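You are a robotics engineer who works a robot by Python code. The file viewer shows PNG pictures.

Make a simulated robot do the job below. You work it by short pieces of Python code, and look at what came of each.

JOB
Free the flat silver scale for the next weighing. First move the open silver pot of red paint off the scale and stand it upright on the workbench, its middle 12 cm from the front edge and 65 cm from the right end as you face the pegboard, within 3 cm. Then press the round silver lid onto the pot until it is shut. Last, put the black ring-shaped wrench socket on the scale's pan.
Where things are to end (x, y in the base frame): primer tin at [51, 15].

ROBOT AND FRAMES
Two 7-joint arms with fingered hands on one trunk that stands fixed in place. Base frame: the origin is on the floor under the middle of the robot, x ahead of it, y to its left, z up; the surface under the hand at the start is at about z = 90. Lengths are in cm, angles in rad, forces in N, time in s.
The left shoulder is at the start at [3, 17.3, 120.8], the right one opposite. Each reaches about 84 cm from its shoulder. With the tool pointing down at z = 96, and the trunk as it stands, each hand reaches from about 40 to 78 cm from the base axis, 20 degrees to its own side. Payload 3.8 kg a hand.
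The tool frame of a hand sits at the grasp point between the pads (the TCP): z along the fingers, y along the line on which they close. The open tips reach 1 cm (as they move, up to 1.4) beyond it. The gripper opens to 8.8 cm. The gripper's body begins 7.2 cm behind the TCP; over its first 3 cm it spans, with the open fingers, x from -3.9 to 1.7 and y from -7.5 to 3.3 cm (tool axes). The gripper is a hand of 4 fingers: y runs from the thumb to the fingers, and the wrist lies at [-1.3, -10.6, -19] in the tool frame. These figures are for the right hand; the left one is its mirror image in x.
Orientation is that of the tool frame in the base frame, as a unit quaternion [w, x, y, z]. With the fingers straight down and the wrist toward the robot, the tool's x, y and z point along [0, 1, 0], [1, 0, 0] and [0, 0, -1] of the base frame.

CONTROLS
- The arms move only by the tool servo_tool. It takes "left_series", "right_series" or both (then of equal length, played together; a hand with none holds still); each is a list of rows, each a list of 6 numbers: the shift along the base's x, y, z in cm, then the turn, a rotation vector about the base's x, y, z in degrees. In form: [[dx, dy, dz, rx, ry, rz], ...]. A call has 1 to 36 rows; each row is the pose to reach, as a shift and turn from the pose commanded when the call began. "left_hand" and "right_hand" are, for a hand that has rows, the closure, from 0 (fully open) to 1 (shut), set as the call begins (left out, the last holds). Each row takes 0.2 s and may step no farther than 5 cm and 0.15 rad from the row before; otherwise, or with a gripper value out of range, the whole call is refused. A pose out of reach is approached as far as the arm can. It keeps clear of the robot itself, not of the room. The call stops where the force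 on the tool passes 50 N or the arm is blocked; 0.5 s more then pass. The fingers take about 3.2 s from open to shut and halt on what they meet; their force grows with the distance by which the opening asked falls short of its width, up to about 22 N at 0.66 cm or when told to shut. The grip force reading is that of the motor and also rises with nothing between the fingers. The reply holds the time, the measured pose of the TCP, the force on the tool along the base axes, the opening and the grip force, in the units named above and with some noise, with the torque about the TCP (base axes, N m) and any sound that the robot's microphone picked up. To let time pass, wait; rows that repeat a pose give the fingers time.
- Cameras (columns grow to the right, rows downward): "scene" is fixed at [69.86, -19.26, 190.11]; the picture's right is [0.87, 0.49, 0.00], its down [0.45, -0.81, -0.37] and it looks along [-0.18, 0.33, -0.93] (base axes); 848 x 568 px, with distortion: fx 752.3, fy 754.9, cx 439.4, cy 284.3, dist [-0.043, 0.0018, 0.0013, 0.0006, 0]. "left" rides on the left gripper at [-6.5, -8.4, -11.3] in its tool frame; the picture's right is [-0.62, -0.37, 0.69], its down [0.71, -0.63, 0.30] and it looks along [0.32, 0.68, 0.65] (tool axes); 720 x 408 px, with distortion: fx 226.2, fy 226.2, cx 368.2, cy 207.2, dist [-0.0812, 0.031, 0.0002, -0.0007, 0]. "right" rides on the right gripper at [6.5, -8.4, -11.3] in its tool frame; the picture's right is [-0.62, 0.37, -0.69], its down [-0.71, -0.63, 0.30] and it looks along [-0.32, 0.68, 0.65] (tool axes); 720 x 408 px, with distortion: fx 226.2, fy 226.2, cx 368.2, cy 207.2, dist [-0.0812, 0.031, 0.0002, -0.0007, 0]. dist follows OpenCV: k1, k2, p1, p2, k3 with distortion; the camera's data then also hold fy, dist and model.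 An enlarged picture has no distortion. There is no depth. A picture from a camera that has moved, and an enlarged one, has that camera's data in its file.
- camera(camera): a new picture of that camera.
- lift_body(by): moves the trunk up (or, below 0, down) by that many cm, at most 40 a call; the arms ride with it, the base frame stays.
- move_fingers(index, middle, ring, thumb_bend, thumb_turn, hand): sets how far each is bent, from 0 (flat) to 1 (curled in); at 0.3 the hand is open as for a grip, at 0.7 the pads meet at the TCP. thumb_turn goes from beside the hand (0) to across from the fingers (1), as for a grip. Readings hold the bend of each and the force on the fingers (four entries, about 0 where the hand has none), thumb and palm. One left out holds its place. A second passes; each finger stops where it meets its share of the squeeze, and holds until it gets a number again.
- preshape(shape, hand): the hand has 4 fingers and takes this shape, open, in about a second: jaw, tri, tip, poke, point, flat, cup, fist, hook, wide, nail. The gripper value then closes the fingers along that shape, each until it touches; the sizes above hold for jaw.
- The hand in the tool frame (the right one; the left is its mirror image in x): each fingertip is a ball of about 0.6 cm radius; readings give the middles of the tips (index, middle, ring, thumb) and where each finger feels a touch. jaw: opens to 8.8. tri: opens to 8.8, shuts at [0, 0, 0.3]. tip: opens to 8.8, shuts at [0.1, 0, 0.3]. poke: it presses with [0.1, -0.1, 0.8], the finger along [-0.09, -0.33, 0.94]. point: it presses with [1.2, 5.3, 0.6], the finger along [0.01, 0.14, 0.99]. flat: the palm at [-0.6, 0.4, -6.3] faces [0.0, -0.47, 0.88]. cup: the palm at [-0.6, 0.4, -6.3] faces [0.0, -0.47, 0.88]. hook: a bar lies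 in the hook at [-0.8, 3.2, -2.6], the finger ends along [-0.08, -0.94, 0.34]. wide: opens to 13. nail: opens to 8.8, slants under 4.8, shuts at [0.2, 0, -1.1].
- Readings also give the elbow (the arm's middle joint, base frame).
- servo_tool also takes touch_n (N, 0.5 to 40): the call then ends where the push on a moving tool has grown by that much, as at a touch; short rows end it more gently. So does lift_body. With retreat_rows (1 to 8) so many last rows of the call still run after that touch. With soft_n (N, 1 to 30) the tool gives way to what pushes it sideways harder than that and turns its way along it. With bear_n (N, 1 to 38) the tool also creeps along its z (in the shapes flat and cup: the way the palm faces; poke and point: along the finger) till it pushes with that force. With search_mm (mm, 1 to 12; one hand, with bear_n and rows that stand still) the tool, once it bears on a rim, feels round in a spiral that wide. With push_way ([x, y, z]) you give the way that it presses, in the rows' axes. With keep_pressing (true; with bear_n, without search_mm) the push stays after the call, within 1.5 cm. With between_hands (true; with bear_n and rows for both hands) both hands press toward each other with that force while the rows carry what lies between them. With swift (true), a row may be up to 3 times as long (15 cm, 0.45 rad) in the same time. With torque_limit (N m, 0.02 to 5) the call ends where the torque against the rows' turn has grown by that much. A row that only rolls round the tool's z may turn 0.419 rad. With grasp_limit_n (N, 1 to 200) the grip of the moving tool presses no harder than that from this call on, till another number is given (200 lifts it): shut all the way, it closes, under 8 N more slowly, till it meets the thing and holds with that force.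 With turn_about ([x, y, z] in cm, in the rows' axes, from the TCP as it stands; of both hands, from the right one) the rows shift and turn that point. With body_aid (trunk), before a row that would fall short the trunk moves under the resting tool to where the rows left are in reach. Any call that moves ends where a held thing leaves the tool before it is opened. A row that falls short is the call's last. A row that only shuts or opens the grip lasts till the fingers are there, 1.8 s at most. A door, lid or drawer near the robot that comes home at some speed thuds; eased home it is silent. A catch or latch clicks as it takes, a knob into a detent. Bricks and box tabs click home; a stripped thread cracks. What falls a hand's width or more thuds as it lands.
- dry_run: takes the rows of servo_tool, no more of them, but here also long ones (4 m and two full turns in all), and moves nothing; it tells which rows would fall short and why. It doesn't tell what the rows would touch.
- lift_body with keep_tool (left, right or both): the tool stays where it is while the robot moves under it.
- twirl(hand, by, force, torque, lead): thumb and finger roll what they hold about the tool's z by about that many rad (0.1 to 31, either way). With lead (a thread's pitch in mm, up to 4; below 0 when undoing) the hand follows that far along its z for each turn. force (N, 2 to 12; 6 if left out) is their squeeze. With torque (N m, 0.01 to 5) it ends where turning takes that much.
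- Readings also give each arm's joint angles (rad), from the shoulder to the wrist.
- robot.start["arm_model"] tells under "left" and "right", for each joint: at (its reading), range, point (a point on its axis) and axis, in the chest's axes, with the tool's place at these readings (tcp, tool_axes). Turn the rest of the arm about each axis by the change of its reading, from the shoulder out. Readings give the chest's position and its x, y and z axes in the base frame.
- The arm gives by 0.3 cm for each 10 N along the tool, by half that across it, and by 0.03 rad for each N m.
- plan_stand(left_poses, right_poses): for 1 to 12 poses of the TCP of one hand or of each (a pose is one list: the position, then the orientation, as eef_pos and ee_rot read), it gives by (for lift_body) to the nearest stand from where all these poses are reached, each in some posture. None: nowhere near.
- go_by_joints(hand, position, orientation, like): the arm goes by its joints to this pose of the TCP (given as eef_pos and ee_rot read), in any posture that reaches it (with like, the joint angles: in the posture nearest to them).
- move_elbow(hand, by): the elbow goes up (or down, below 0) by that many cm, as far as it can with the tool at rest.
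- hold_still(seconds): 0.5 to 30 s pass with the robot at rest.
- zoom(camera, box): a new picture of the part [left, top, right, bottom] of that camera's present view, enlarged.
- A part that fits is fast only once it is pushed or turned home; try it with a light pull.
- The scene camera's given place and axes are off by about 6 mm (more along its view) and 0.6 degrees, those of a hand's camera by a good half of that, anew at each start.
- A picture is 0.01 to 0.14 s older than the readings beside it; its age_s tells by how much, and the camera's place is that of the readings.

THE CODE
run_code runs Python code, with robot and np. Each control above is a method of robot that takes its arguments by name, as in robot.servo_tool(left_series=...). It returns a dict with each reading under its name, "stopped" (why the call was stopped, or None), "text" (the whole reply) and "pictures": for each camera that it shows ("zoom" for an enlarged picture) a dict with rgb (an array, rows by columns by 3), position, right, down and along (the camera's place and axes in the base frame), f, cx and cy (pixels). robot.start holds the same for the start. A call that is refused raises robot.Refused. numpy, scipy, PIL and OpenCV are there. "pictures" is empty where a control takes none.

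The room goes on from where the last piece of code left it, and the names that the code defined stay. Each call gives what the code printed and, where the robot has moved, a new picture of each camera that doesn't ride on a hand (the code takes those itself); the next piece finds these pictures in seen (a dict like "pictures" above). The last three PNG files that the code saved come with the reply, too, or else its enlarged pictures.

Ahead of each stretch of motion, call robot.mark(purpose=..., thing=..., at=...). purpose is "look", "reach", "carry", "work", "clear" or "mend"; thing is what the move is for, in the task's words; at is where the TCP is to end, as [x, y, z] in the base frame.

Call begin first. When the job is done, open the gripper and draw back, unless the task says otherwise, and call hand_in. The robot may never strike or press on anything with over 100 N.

Request:
begin()

```text
The code runs in /workdir/runs/start0.
time_s: 0.0
left_eef_pos: [52.07, 28.67, 122.95]
left_ee_rot: [0.001, 0.707, 0.707, 0.001]
left_ft_force: [-1.0, -0.9, -0.3]
left_moment: [-0.01, 0.05, -0.01]
left_width: 8.74
left_grasp_force: 0.0
left_shape: jaw
left_bend: [0.3, 0.3, 0.3, 0.3, 0.97]
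left_finger forces: [0.0, 0.0, 0.1, 0.0, 0.0, 0.0]
left_fingertips: [[-0.51, 4.9, 0.23], [0.88, 5.0, 0.38], [2.35, 5.06, 0.02], [0.0, -4.99, 0.14]]
left_joint angles: [0.12, 0.187, 0.003, 1.731, -0.391, 0.559, 0.024]
left_elbow: [12.12, 28.87, 149.58]
right_eef_pos: [53.08, -19.62, 119.85]
right_ee_rot: [0.0, 0.707, 0.707, 0.0]
right_ft_force: [0.8, -1.2, 0.1]
right_moment: [0.0, -0.01, -0.02]
right_width: 8.74
right_grasp_force: 0.1
right_shape: jaw
right_bend: [0.3, 0.3, 0.3, 0.3, 0.97]
right_finger forces: [0.0, 0.1, 0.1, 0.1, 0.0, 0.0]
right_fingertips: [[0.44, 4.91, 0.28], [-0.92, 5.02, 0.28], [-2.32, 5.02, -0.09], [-0.01, -4.96, 0.16]]
right_joint angles: [-0.25, 0.278, -0.213, 1.827, -0.613, 0.463, 0.419]
right_elbow: [14.87, -25.45, 149.67]
trunk travel left (down, up): [-21.5, 37.5]
chest position: [0.03, 0.03, 120.88]
chest axes: [[1.0, 0.0, -0.0003], [0.0, 1.0, 0.0], [0.0003, 0.0, 1.0]]
at 0 s; pictures: scene
```

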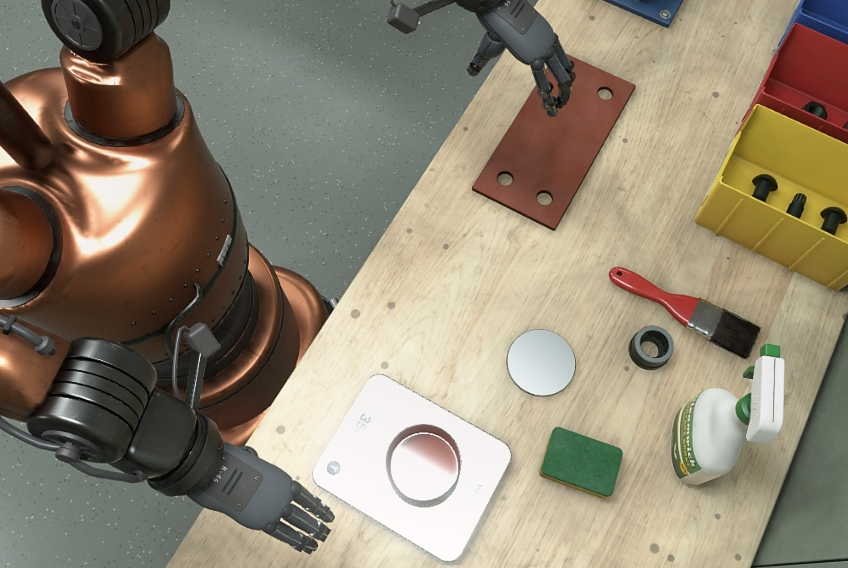

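```python
import numpy as np, cv2
from PIL import Image
print(robot.start.keys())
sc=robot.start['pictures']['scene']
print({k:v for k,v in sc.items() if k!='rgb'})
print(robot.start['arm_model'])
z1=robot.zoom(camera='scene',box=[300,360,530,568])
z2=robot.zoom(camera='scene',box=[490,300,700,420])
for n,z in (('z1',z1),('z2',z2)):
    p=z['pictures']['zoom']; print({k:v for k,v in p.items() if k!='rgb'}, p['rgb'].shape)
```

```text
dict_keys(['stopped', 'text', 'time_s', 'left_eef_pos', 'left_ee_rot', 'left_ft_force', 'left_moment', 'left_width', 'left_grasp_force', 'left_shape', 'left_bend', 'left_finger forces', 'left_fingertips', 'left_joint angles', 'left_elbow', 'right_eef_pos', 'right_ee_rot', 'right_ft_force', 'right_moment', 'right_width', 'right_grasp_force', 'right_shape', 'right_bend', 'right_finger forces', 'right_fingertips', 'right_joint angles', 'right_elbow', 'trunk travel left (down, up)', 'chest position', 'chest axes', 'pictures', 'arm_model'])
{'position': array([ 69.86, -19.26, 190.11]), 'right': array([0.8726, 0.4885, 0.    ]), 'down': array([ 0.4529, -0.809 , -0.3747]), 'along': array([-0.1831,  0.327 , -0.9271]), 'f': 752.3, 'cx': 439.4, 'cy': 284.3, 'fy': 754.9, 'dist': array([-0.043 ,  0.0018,  0.0013,  0.0006,  0.    ]), 'model': 'radial', 'age_s': 0.088}
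{'left': {'at': [0.12113, 0.18692, 0.00297, 1.73102, -0.39026, 0.55798, 0.02496], 'range': [[-2.25147, 2.25147], [-1.46608, 2.05949], [-2.56563, 2.56563], [0.03491, 2.56563], [-2.86234, 2.86234], [-2.00713, 2.00713], [-3.00197, 3.00197]], 'point': [[2.97, 11.92, -14.83], [2.97, 17.34, 0.03], [4.75, 20.8, 8.88], [12.37, 29.04, 28.78], [22.47, 30.2, 28.46], [41.36, 29.95, 21.23], [45.59, 29.95, 15.65]], 'axis': [[-0.0002, 0.3429, 0.9394], [-0.1208, 0.9325, -0.3404], [-0.1843, -0.358, -0.9154], [-0.1179, 0.9326, -0.341], [-0.9339, 0.0127, 0.3574], [0.0194, 0.9997, 0.0154], [-0.6031, -0.0006, 0.7977]], 'slides': [False, False, False, False, False, False, False], 'tcp': [51.99, 28.7, 2.26], 'tool_axes': [[-0.0005, 1.0, 0.0004], [1.0, 0.0004, 0.0016], [0.0016, 0.0004, -1.0]]}, 'right': {'at': [-0.25011, 0.27786, -0.21363, 1.82701, -0.61191, 0.46234, 0.41818], 'range': [[-2.25147, 2.25147], [-1.46608, 2.05949], [-2.56563, 2.56563], [0.03491, 2.56563], [-2.86234, 2.86234], [-2.00713, 2.00713], [-3.00197, 3.00197]], 'point': [[2.97, -11.92, -14.83], [2.97, -17.35, 0.03], [5.54, -19.92, 8.99], [14.95, -25.51, 29.04], [24.96, -24.59, 27.54], [42.45, -20.93, 18.04], [46.66, -20.93, 12.45]], 'axis': [[0.0002, 0.3429, -0.9394], [-0.2476, 0.9101, 0.3322], [0.2655, -0.266, 0.9267], [-0.0444, 0.9568, 0.2874], [0.8643, 0.181, -0.4692], [-0.3241, 0.9139, -0.2444], [0.6021, 0.0, -0.7985]], 'slides': [False, False, False, False, False, False, False], 'tcp': [53.05, -19.67, -0.93], 'tool_axes': [[0.0001, 1.0, 0.0], [1.0, -0.0001, 0.0003], [0.0003, 0.0, -1.0]]}}
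{'position': array([ 69.86, -19.26, 190.11]), 'right': array([0.8726, 0.4885, 0.    ]), 'down': array([ 0.4529, -0.809 , -0.3747]), 'along': array([-0.1831,  0.327 , -0.9271]), 'f': 2058.1, 'cx': 491.5, 'cy': -206.6, 'age_s': 0.088} (572, 848, 3)
{'position': array([ 69.86, -19.26, 190.11]), 'right': array([0.8726, 0.4885, 0.    ]), 'down': array([ 0.4529, -0.809 , -0.3747]), 'along': array([-0.1831,  0.327 , -0.9271]), 'f': 3017.9, 'cx': -203.2, 'cy': -18.0, 'age_s': 0.088} (572, 848, 3)
at 0 s; pictures: 002_zoom.png, 003_zoom.png
```

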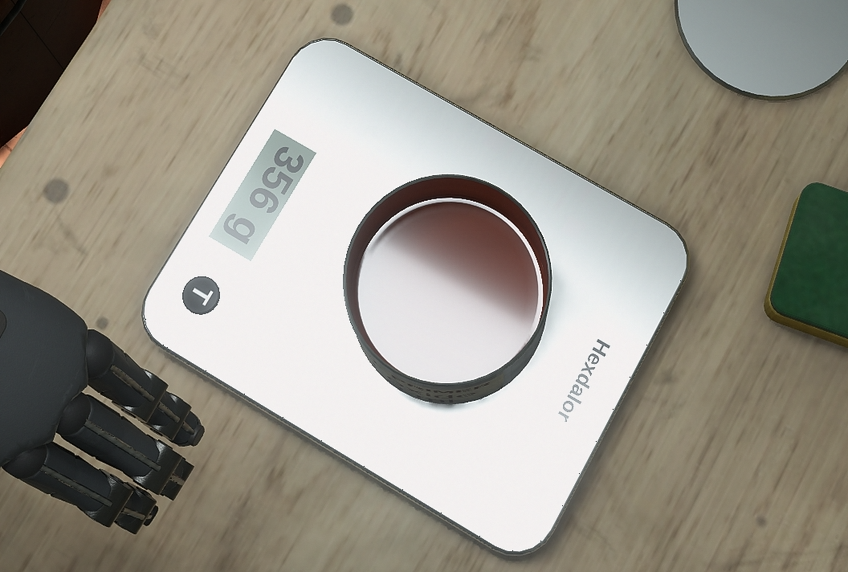

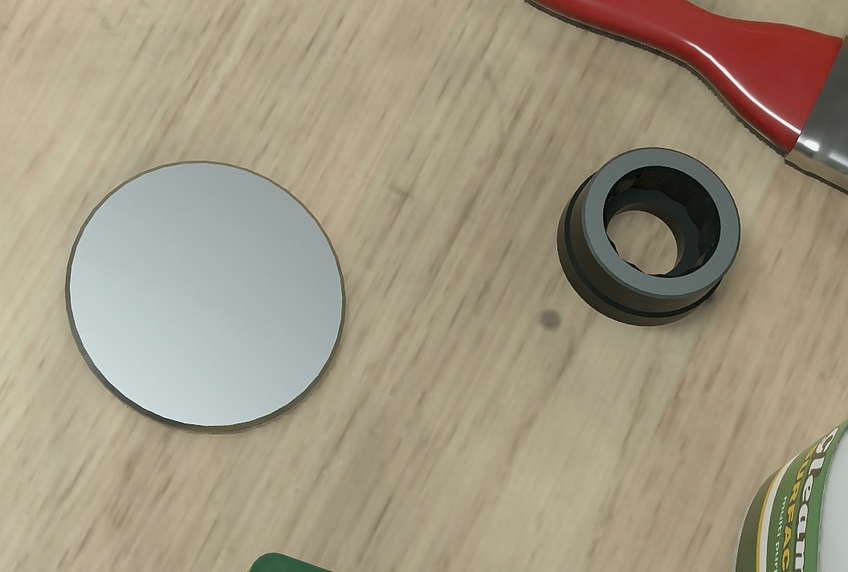

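```python
L0=robot.camera(camera='left')['pictures']['left']; R0=robot.camera(camera='right')['pictures']['right']
for n,p in (('L0',L0),('R0',R0)):
    print({k:v for k,v in p.items() if k!='rgb'})
    Image.fromarray(p['rgb']).resize((1440,816),Image.LANCZOS).save(n+'.png')
```

```text
{'position': array([ 43.65,  22.14, 134.28]), 'right': array([-0.3677, -0.619 , -0.694 ]), 'down': array([-0.6304,  0.7145, -0.3033]), 'along': array([ 0.6836,  0.3259, -0.653 ]), 'f': 226.2, 'cx': 368.2, 'cy': 207.2, 'fy': 226.2, 'dist': array([-0.0812,  0.031 ,  0.0002, -0.0007,  0.    ]), 'model': 'radial', 'age_s': 0.08}
{'position': array([ 44.77, -13.13, 131.08]), 'right': array([ 0.3691, -0.6209,  0.6915]), 'down': array([-0.6307, -0.7139, -0.3043]), 'along': array([ 0.6827, -0.3238, -0.6551]), 'f': 226.2, 'cx': 368.2, 'cy': 207.2, 'fy': 226.2, 'dist': array([-0.0812,  0.031 ,  0.0002, -0.0007,  0.    ]), 'model': 'radial', 'age_s': 0.089}
at 0 s; pictures: L0.png, R0.png
```

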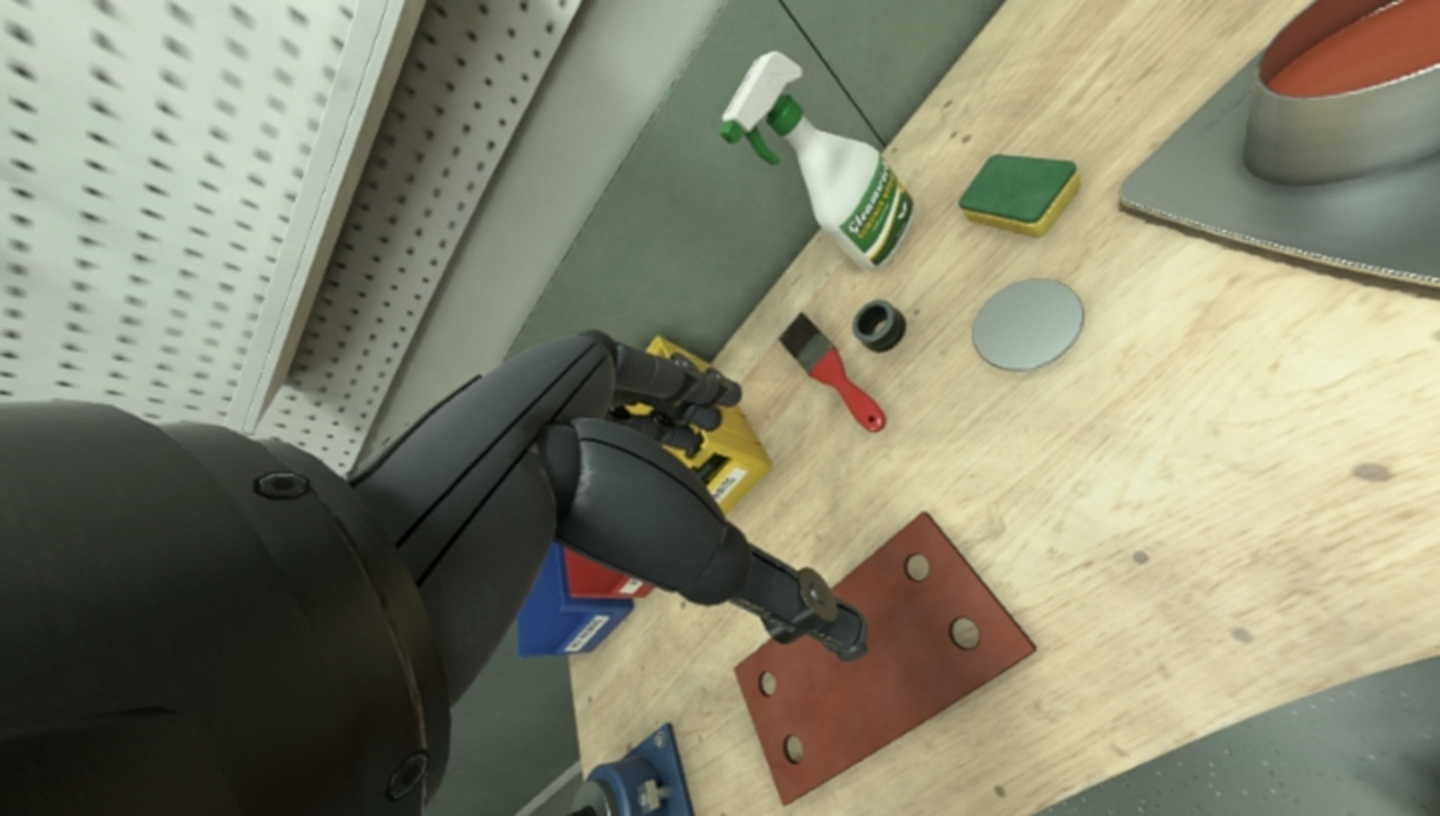

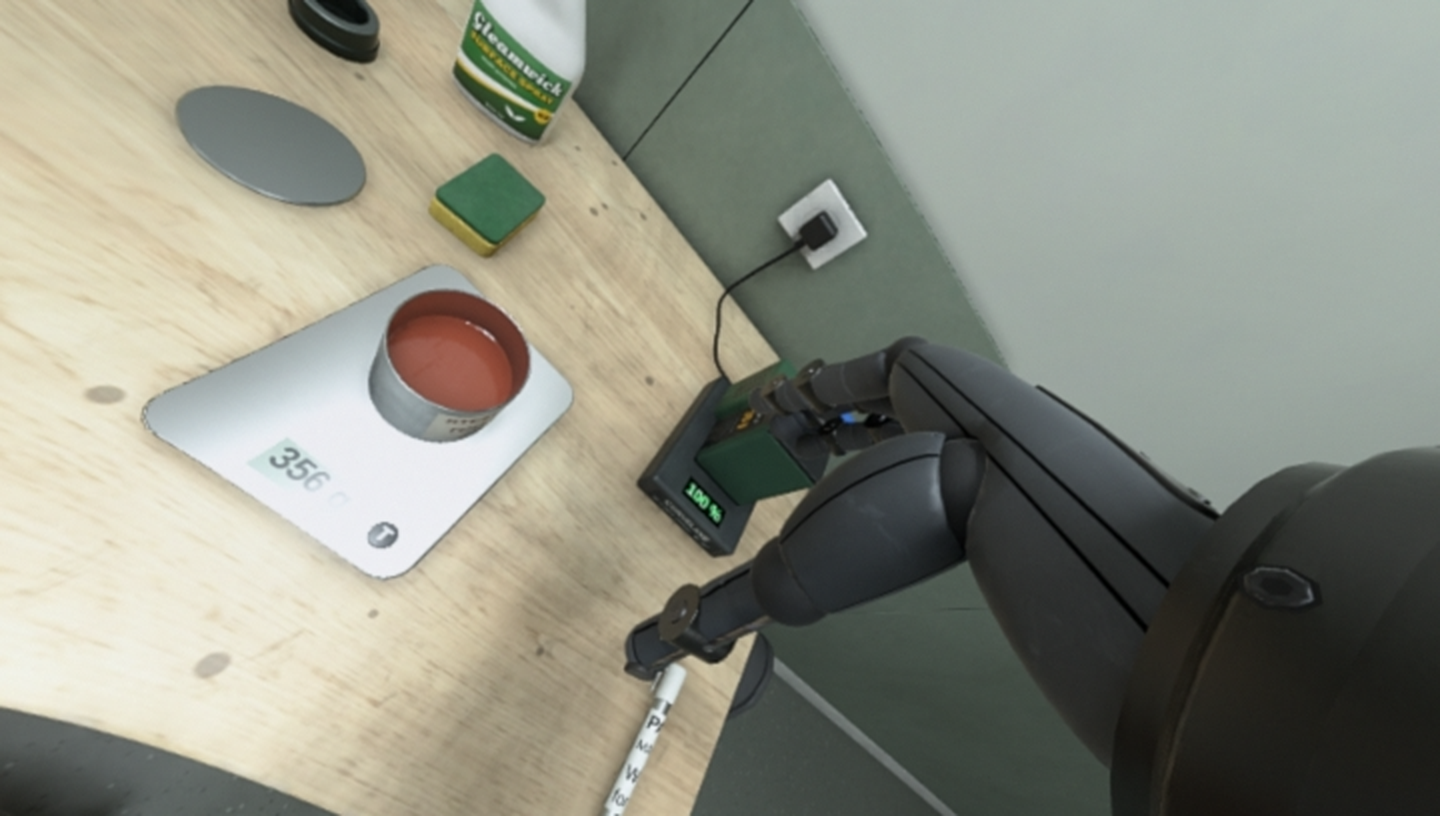

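```python
def ray(p,u,v):
    f=p['f']; fy=p.get('fy',f)
    if p.get('dist') is not None:
        K=np.array([[f,0,p['cx']],[0,fy,p['cy']],[0,0,1]])
        x,y=cv2.undistortPointsIter(np.array([[[u,v]]],float),K,np.array(p['dist']),None,None,(3,100,1e-9))[0,0]
    else:
        x,y=(u-p['cx'])/f,(v-p['cy'])/fy
    d=x*np.array(p['right'])+y*np.array(p['down'])+np.array(p['along'])
    return np.array(p['position']),d/np.linalg.norm(d)
def onz(p,u,v,z):
    o,d=ray(p,u,v); return o+d*(z-o[2])/d[2]
def proj(p,P):
    P=np.atleast_2d(P)-np.array(p['position'])
    c=np.stack([P@p['right'],P@p['down'],P@p['along']],1)
    f=p['f']; fy=p.get('fy',f)
    K=np.array([[f,0,p['cx']],[0,fy,p['cy']],[0,0,1.]])
    d=np.array(p['dist']) if p.get('dist') is not None else np.zeros(5)
    return cv2.projectPoints(c,np.zeros(3),np.zeros(3),K,d)[0][:,0]
def tri(*obs):
    A=np.zeros((3,3));b=np.zeros(3); rs=[]
    for p,u,v in obs:
        o,d=ray(p,u,v); M=np.eye(3)-np.outer(d,d); A+=M;b+=M@o; rs.append((o,M))
    X=np.linalg.solve(A,b)
    return X,[round(float(np.linalg.norm(M@(X-o))),2) for o,M in rs]
def zm(cam,box,name=None):
    p=robot.zoom(camera=cam,box=box)['pictures']['zoom']
    if name: Image.fromarray(p['rgb']).save(name+'.png')
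    return p
np.set_printoptions(precision=2,suppress=True)
Z1=z1['pictures']['zoom'];Z2=z2['pictures']['zoom']
Rp=zm('right',[160,130,300,230],'Rp')
Rl=zm('right',[70,0,210,110],'Rl')
Ll=zm('left',[410,125,560,200],'Ll')
for p in (Rp,Rl,Ll): print({k:v for k,v in p.items() if k!='rgb'}, p['rgb'].shape)
```

```text
{'position': array([ 44.77, -13.13, 131.08]), 'right': array([ 0.37, -0.62,  0.69]), 'down': array([-0.63, -0.71, -0.3 ]), 'along': array([ 0.68, -0.32, -0.66]), 'f': 884.1, 'cx': 922.2, 'cy': 318.0, 'age_s': 0.089} (411, 720, 3)
{'position': array([ 44.77, -13.13, 131.08]), 'right': array([ 0.37, -0.62,  0.69]), 'down': array([-0.63, -0.71, -0.3 ]), 'along': array([ 0.68, -0.32, -0.66]), 'f': 790.2, 'cx': 1187.0, 'cy': 763.4, 'age_s': 0.089} (411, 720, 3)
{'position': array([ 43.65,  22.14, 134.28]), 'right': array([-0.37, -0.62, -0.69]), 'down': array([-0.63,  0.71, -0.3 ]), 'along': array([ 0.68,  0.33, -0.65]), 'f': 1016.5, 'cx': -188.5, 'cy': 416.6, 'age_s': 0.08} (411, 720, 3)
at 0 s; pictures: Rp.png, Rl.png, Ll.png
```

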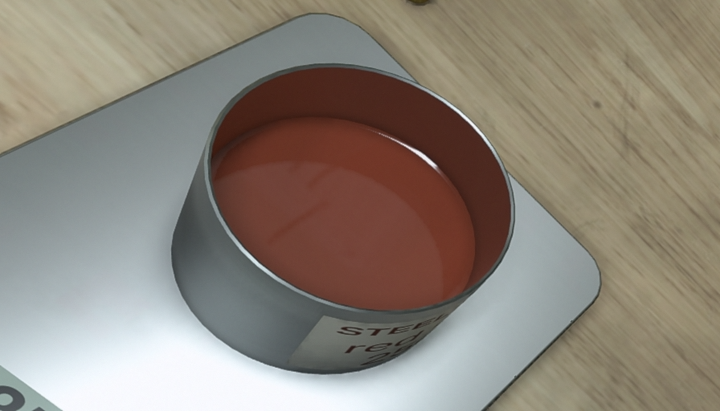

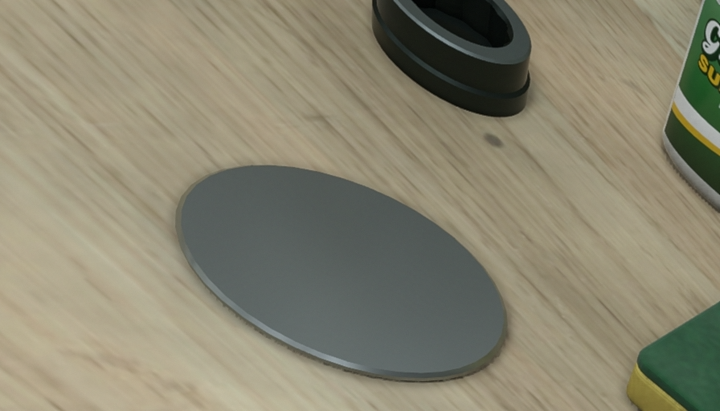

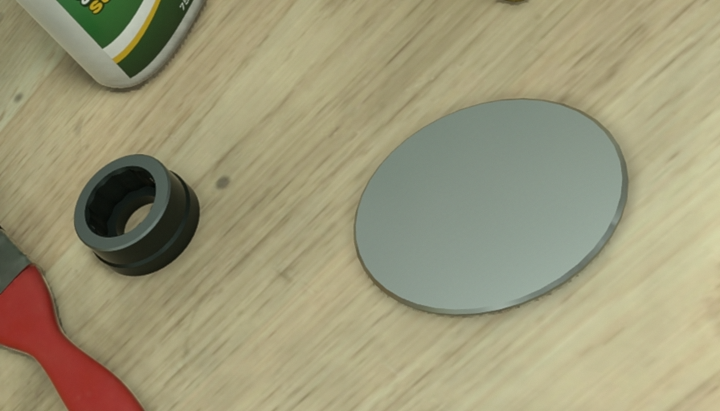

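```python
print(tri((Z2,550,320),(Rl,493,140),(Ll,222,183)))
print(tri((Rl,493,140),(Ll,222,183)))
print(tri((Z1,342,13),(R0,104/2-.25,394/2-.25)))
print(tri((Z1,56,190),(R0,211/2-.25,665/2-.25)))
print(tri((sc,355,314),(L0,1371/2-.25,472/2-.25)))
from scipy.optimize import least_squares
def fitcirc(obs,x0,fixz=None):
    def res(x):
        z=x[2] if fixz is None else fixz
        r=[]
        for p,pts in obs:
            for u,v in pts:
                P=onz(p,u,v,z); r.append(np.hypot(P[0]-x[0],P[1]-x[1])-x[3])
        return np.array(r)
    s=least_squares(res,x0); 
    if fixz is not None: s.x[2]=fixz
    return s.x, round(float(np.std(s.fun)),3)
potZ=[(447,174),(343,275),(447,388),(552,280),(375,205),(520,205),(522,355),(373,355)]
potR=[(320,64),(204,165),(380,313),(515,215),(240,90),(450,103),(260,270),(480,287)]
print('pot rim',fitcirc([(Z1,potZ),(Rp,potR)],[55,-5,97,4]))
lidZ=[(200,161),(66,290),(345,297),(210,431)]
lidR=[(260,165),(176,222),(420,380),(508,322),(400,204),(260,326)]
lidL=[(520,98),(629,180),(460,315),(354,230)]
print('lid',fitcirc([(Z2,lidZ),(Rl,lidR),(Ll,lidL)],[65,10,91,4]))
print('lid',fitcirc([(Rl,lidR),(Ll,lidL)],[65,10,91,4]))
soZ=[(660,148),(741,222),(662,298),(581,222)]
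soL=[(135,154),(170,190),(110,251),(74,215)]
print('sock',fitcirc([(Z2,soZ),(Ll,soL)],[75,15,93,2]))
```

```text
(array([78.5 , 17.7 , 90.49]), [0.18, 0.28, 0.29])
(array([78.18, 17.67, 90.82]), [0.24, 0.24])
(array([49.31,  2.05, 89.96]), [0.06, 0.06])
(array([ 41.57, -12.56,  89.45]), [0.13, 0.13])
(array([43.47,  7.86, 88.23]), [2.35, 2.35])
pot rim (array([61.39, -8.09, 99.66,  4.57]), 0.056)
lid (array([67.81, 12.65, 90.9 ,  4.79]), 0.183)
lid (array([67.61, 12.64, 91.11,  4.78]), 0.169)
sock (array([80.26, 21.57, 92.81,  2.68]), 0.085)
at 0 s; pictures: none, as the robot has not moved
```

```python
def rect(p,z,x0,x1,y0,y1,s=10):
    xs=np.arange(x1,x0,-1/s); ys=np.arange(y1,y0,-1/s)
    Y,X=np.meshgrid(ys,xs)
    P=np.stack([X.ravel(),Y.ravel(),np.full(X.size,z)],1)
    uv=proj(p,P)
    dep=(P-p['position'])@p['along']
    lat=np.hypot((P-p['position'])@p['right'],(P-p['position'])@p['down'])
    uv[(dep<=0)|(lat>2.2*dep)]=-10
    uv=uv.reshape(*X.shape,2).astype(np.float32)
    im=cv2.remap(p['rgb'],uv[...,0],uv[...,1],cv2.INTER_CUBIC)
    return im
def grid(im,x0,x1,y0,y1,s,step=10):
    im=im.copy()
    for x in np.arange(np.ceil(x0/step)*step,x1,step):
        r=int((x1-x)*s); cv2.line(im,(0,r),(im.shape[1],r),(0,0,255),1); cv2.putText(im,'%g'%x,(0,r-2),0,.45,(0,0,255),1)
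    for y in np.arange(np.ceil(y0/step)*step,y1,step):
        c=int((y1-y)*s); cv2.line(im,(c,0),(c,im.shape[0]),(0,0,255),1); cv2.putText(im,'%g'%y,(c+2,12),0,.45,(0,0,255),1)
    return im
B=(30,110,-60,60)
for n,p in (('a',sc),('b',L0),('c',R0)):
    im=grid(rect(p,90,*B,9),*B,9)
    cv2.circle(im,(int((60-15)*9),int((110-51)*9)),41,(255,0,0),1)
    Image.fromarray(im).save(n+'.png')
```

```text
at 0 s; pictures: a.png, b.png, c.png
```

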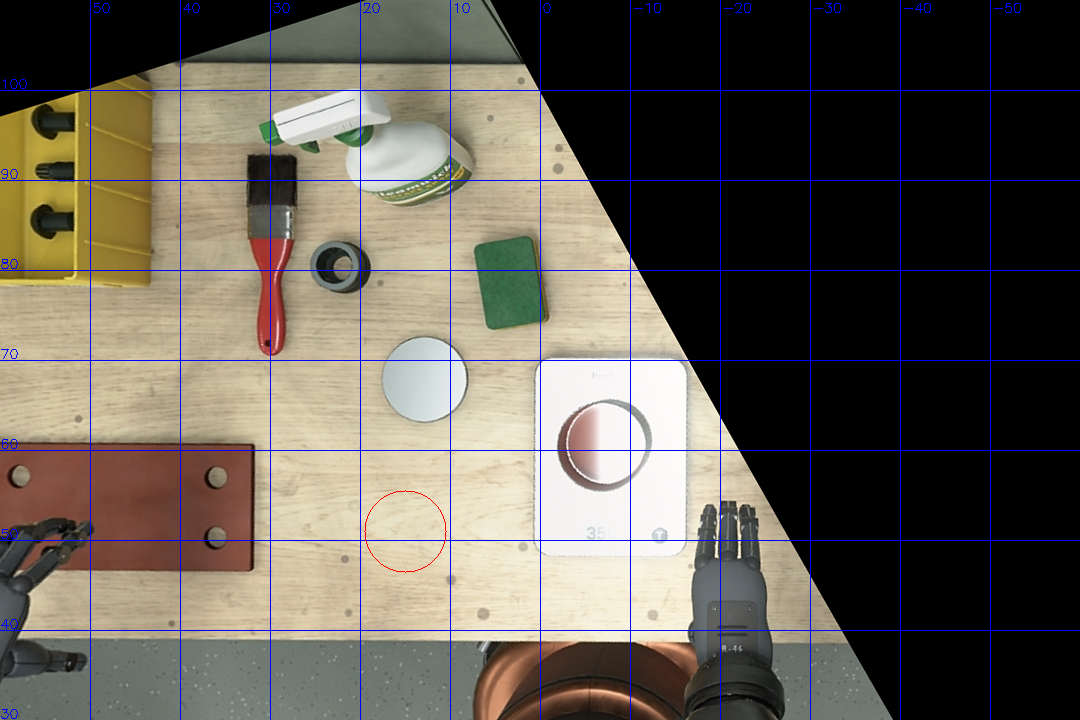

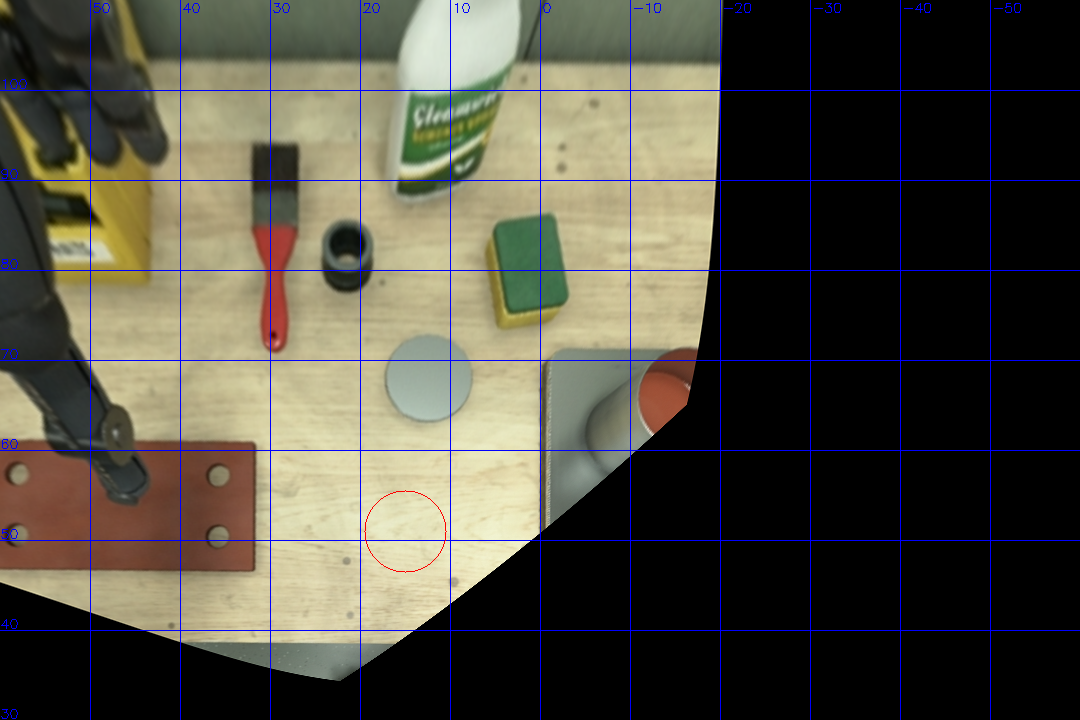

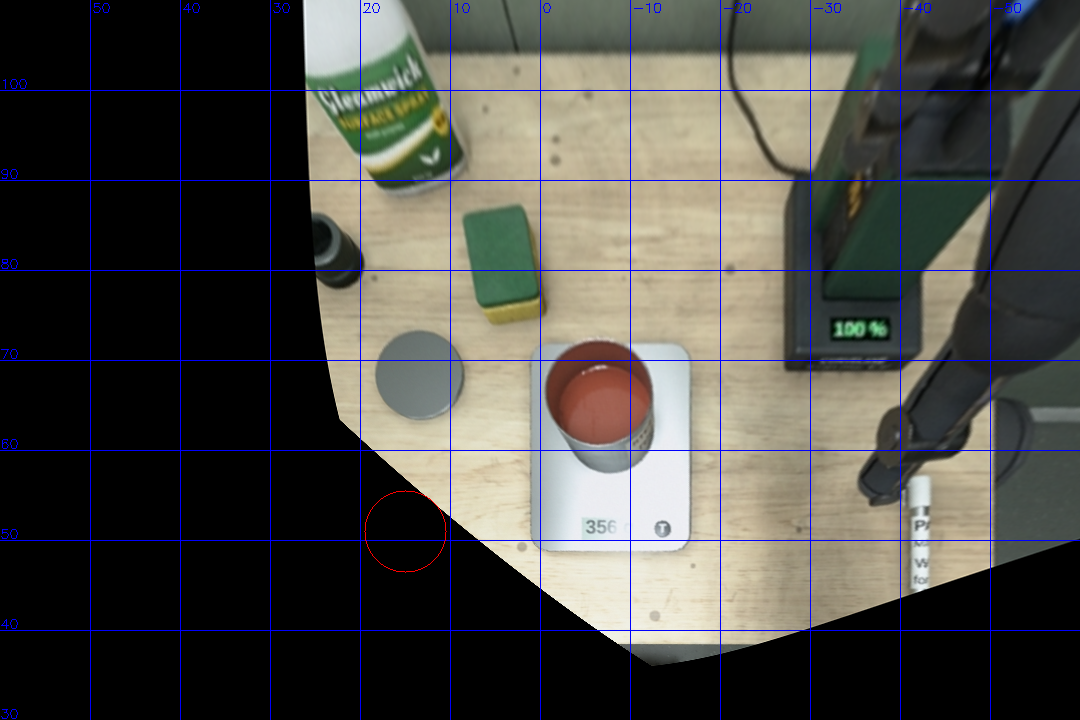

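```python
H1=zm('scene',[430,0,610,125],'H1')
Lp=zm('left',[550,0,720,150],'Lp')
H3=zm('right',[290,150,520,350],'H3')
```

```text
at 0 s; pictures: H1.png, Lp.png, H3.png
```

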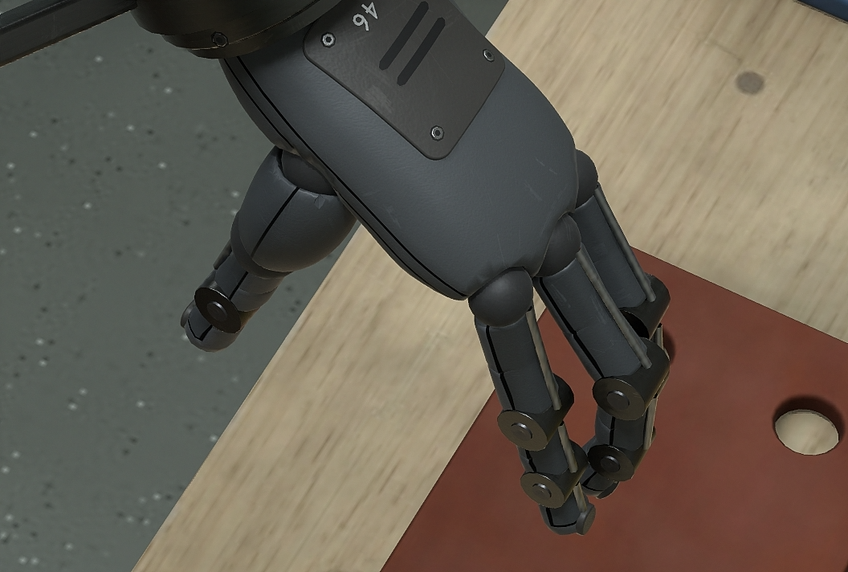

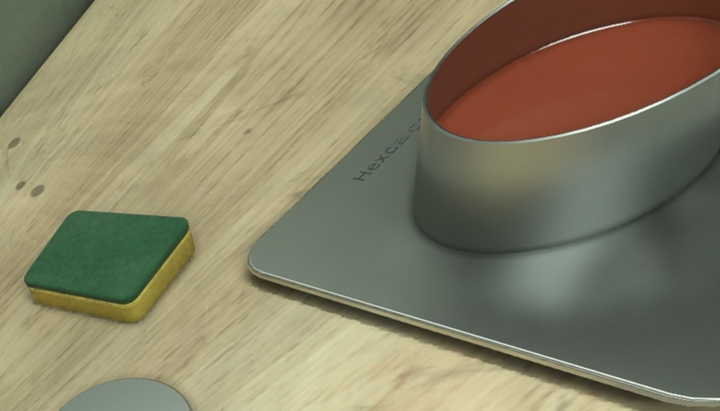

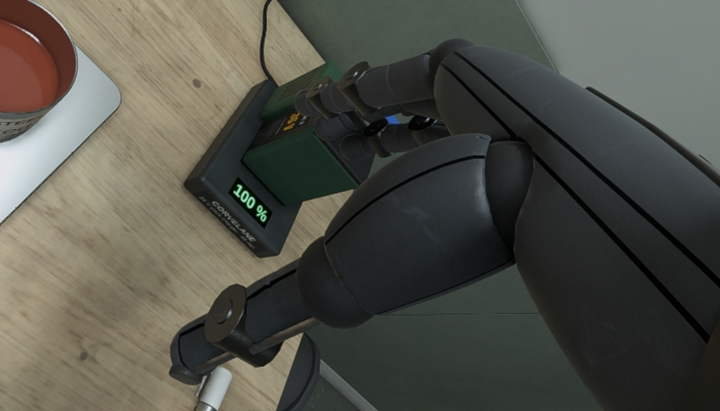

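```python
from scipy.spatial.transform import Rotation as Rot
def zoom_at(cam,base,P,rad):
    P=np.array(P,float)
    pts=np.array([P+[a*rad,b*rad,0] for a in(-1,1) for b in(-1,1)])
    uv=proj(base,pts); H,W=base['rgb'].shape[:2]
    l,t=np.maximum(uv.min(0),0); r,b=np.minimum(uv.max(0),[W,H])
    if r-l<8 or b-t<8: return None
    return zm(cam,[int(l),int(t),int(np.ceil(r)),int(np.ceil(b))])
def inview(p,P,m=6):
    d=(np.array(P)-p['position']); dep=d@p['along']
    if dep<=0 or np.hypot(d@p['right'],d@p['down'])>2.1*dep: return False
    u,v=proj(p,P)[0]; H,W=p['rgb'].shape[:2]; return m<u<W-m and m<v<H-m
def hp(im):
    g=cv2.cvtColor(im,cv2.COLOR_RGB2GRAY).astype(np.float32)
    return cv2.GaussianBlur(g,(0,0),1.2)-cv2.GaussianBlur(g,(0,0),10)
def match(pa,pb,P,z=90,h=2.5,sr=1.8,s=20):
    x,y=P[:2]
    A=rect(pa,z,x-h,x+h,y-h,y+h,s); Bm=rect(pb,z,x-h-sr,x+h+sr,y-h-sr,y+h+sr,s)
    r=cv2.matchTemplate(hp(Bm),hp(A),cv2.TM_CCOEFF_NORMED)
    i,j=np.unravel_index(r.argmax(),r.shape)
    Q=np.array([x+sr-i/s,y+sr-j/s,z]); return Q,float(r.max())
spots=[(44,7),(46,10),(48,21),(43,22),(55,12),(56,24),(58,6),(65,23),(76,14),(66,35),(72,38),(64,50),(43,41),(92,-1),(87,1),(98,5),(43,-12),(44,-4),(48,4),(76,-6),(82,-5),(65,4),(98,-6),(80,-20),(90,-12),(76,-14)]
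cams={'scene':sc,'left':L0,'right':R0}
tracks=[]
for s_ in spots:
    P=np.array([*s_,90.]); v={}
    for c,b in cams.items():
        if inview(b,P,10):
            zz=zoom_at(c,b,P,5)
            if zz is not None: v[c]=zz
    ks=list(v)
    if len(ks)<2: continue
    tr={ks[0]:P}; out=[]
    for k in ks[1:]:
        Q,q=match(v[ks[0]],v[k],P); out.append((k,(Q-P)[:2],round(q,2)))
        if q>0.6: tr[k]=Q
    print(s_,ks[0],out)
    if len(tr)>1: tracks.append(tr)
Image.fromarray(np.zeros((8,8,3),np.uint8)).save('x.png')
```

```text
(46, 10) scene [('left', array([-0.35, -0.25]), 0.89)]
(48, 21) scene [('left', array([-0.35, -0.15]), 0.97)]
(43, 22) scene [('left', array([-0.35, -0.15]), 0.96)]
(55, 12) scene [('left', array([-0.3 , -0.25]), 0.94), ('right', array([0.  , 0.15]), 0.17)]
(56, 24) scene [('left', array([-0.3, -0.1]), 0.96)]
(58, 6) scene [('left', array([-0.3, -0.3]), 0.96), ('right', array([0.05, 0.25]), 0.95)]
(65, 23) scene [('left', array([-0.25, -0.15]), 0.97)]
(76, 14) scene [('left', array([-0.2, -0.2]), 0.98), ('right', array([0.4, 0.5]), 0.92)]
(66, 35) scene [('left', array([-0.2 , -0.05]), 0.98)]
(72, 38) scene [('left', array([-0.2,  0. ]), 0.97)]
(64, 50) scene [('left', array([-1.25,  1.25]), 0.13)]
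(43, 41) scene [('left', array([-0.35,  0.  ]), 0.91)]
(92, -1) scene [('left', array([-0.15, -0.3 ]), 0.64), ('right', array([0.95, 0.25]), 0.63)]
(87, 1) scene [('left', array([ 1.15, -1.8 ]), 0.28), ('right', array([0.8 , 0.25]), 0.33)]
(98, 5) scene [('left', array([ 1.75, -0.8 ]), 0.21), ('right', array([1.  , 0.45]), 0.96)]
(43, -12) scene [('right', array([-0.15, -0.25]), 0.98)]
(44, -4) scene [('right', array([-0.15, -0.1 ]), 0.27)]
(76, -6) scene [('left', array([-0.2 , -0.35]), 0.95), ('right', array([0.55, 0.1 ]), 0.92)]
(82, -5) scene [('left', array([-0.2 , -0.45]), 0.77), ('right', array([0.65, 0.1 ]), 0.92)]
(65, 4) scene [('left', array([-0.25, -0.3 ]), 0.96), ('right', array([0.25, 0.25]), 0.91)]
(98, -6) left [('right', array([1.2, 0.5]), 0.97)]
(90, -12) left [('right', array([1.05, 0.35]), 0.93)]
(76, -14) left [('right', array([0.8 , 0.35]), 0.95)]
at 0 s; pictures: x.png
```

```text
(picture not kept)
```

```python
def q2R(q): return Rot.from_quat([q[1],q[2],q[3],q[0]])
def R2q(R): x,y,z,w=R.as_quat(); return [w,x,y,z]
def corr(p,c):
    # c: translation, rotation in camera axes
    M=np.stack([p['right'],p['down'],p['along']],1)
    M2=M@Rot.from_rotvec(c[3:]).as_matrix()
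    q=dict(p); q['position']=np.array(p['position'])+M@c[:3]; q['right'],q['down'],q['along']=M2.T
    return q
names=['scene','left','right']
obs=[{k:proj(cams[k],P)[0] for k,P in t.items()} for t in tracks]
sig={'scene':np.array([.45,.45,.8,.007,.007,.007]),'left':np.array([.25,.25,.35,.004,.004,.004]),'right':np.array([.25,.25,.35,.004,.004,.004])}
def res(x):
    C={n:x[6*i:6*i+6] for i,n in enumerate(names)}; z=x[18]
    cc={n:corr(cams[n],C[n]) for n in names}
    r=[C[n]/sig[n] for n in names]+[[(z-90)/1.0]]
    for o in obs:
        Ps=np.array([onz(cc[k],*uv,z)[:2] for k,uv in o.items()])
        r.append(((Ps-Ps.mean(0))/0.03).ravel())
    return np.concatenate(r)
s=least_squares(res,np.r_[np.zeros(18),90.],x_scale=np.r_[np.concatenate([sig[n] for n in names]),1])
CAL={n:s.x[6*i:6*i+6] for i,n in enumerate(names)}; ZT=s.x[18]
cov=np.linalg.inv(s.jac.T@s.jac)
for n in names: print(n,CAL[n][:3],np.degrees(CAL[n][3:]))
print(ZT,np.sqrt(cov[18,18]),np.std(s.fun[19:]))
cS=lambda p:corr(p,CAL['scene']); cL=lambda p:corr(p,CAL['left']); cR=lambda p:corr(p,CAL['right'])
potL=[(423,98),(460,138),(520,141),(620,118),(700,78),(460,42),(500,7)]
print('pot rim',fitcirc([(cS(Z1),potZ),(cR(Rp),potR),(cL(Lp),potL)],[55,-5,97,4]))
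print('pot bottom',fitcirc([(cS(Z1),[(440,404),(480,399),(400,390)]),(cR(Rp),[(172,260),(200,320),(260,361),(330,374),(380,364)]),(cL(Lp),[(415,215),(450,247),(500,252),(580,239),(660,207)])],[61,-8,93,4]))
print('lid',fitcirc([(cS(Z2),lidZ),(cR(Rl),lidR),(cL(Ll),lidL)],[65,10,91,4]))
print('sock',fitcirc([(cS(Z2),soZ),(cL(Ll),soL)],[75,15,93,2]))
print('sock bottom',fitcirc([(cS(Z2),[(557,240),(580,298),(645,326),(695,308)]),(cL(Ll),[(140,276),(180,256),(199,212)]),(cR(Rl),[(373,25),(410,77),(460,107),(505,116)])],[80,21,90,3]))
print('T',tri((cS(Z1),201,295),(cR(R0),382/2-.25,534/2-.25)))
```

```text
scene [-0.45 -0.13 -0.51] [ 0.01  0.17 -0.18]
left [-0.14 -0.14 -0.06] [-0.02 -0.27 -0.14]
right [-0.22  0.02  0.3 ] [-0.07 -0.06  0.15]
90.55822268288915 0.39473251209495785 0.41720306955520614
pot rim (array([61.27, -8.13, 99.76,  4.53]), 0.059)
pot bottom (array([61.24, -8.13, 92.31,  4.52]), 0.041)
lid (array([67.89, 12.66, 90.85,  4.79]), 0.04)
sock (array([80.21, 21.63, 93.4 ,  2.67]), 0.019)
sock bottom (array([80.18, 21.62, 90.61,  2.81]), 0.038)
T (array([ 50.94, -13.44,  92.39]), [0.06, 0.06])
at 0 s; pictures: none, as the robot has not moved
```

```python
Sl=zm('scene',[495,322,590,402],None)
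Rl2=zm('right',[95,70,150,108],None)
Ll2=zm('left',[482,135,548,190],None)
for n,p in (('Sl',Sl),('Rl2',Rl2),('Ll2',Ll2)):
    print(p['f'],p['rgb'].shape)
    H,W=p['rgb'].shape[:2]
    Image.fromarray(p['rgb']).resize((2*W,2*H),Image.LANCZOS).save(n+'.png')
```

```text
5382.6 (572, 848, 3)
2280.4 (411, 720, 3)
1600.3 (411, 720, 3)
at 0 s; pictures: Sl.png, Rl2.png, Ll2.png
```

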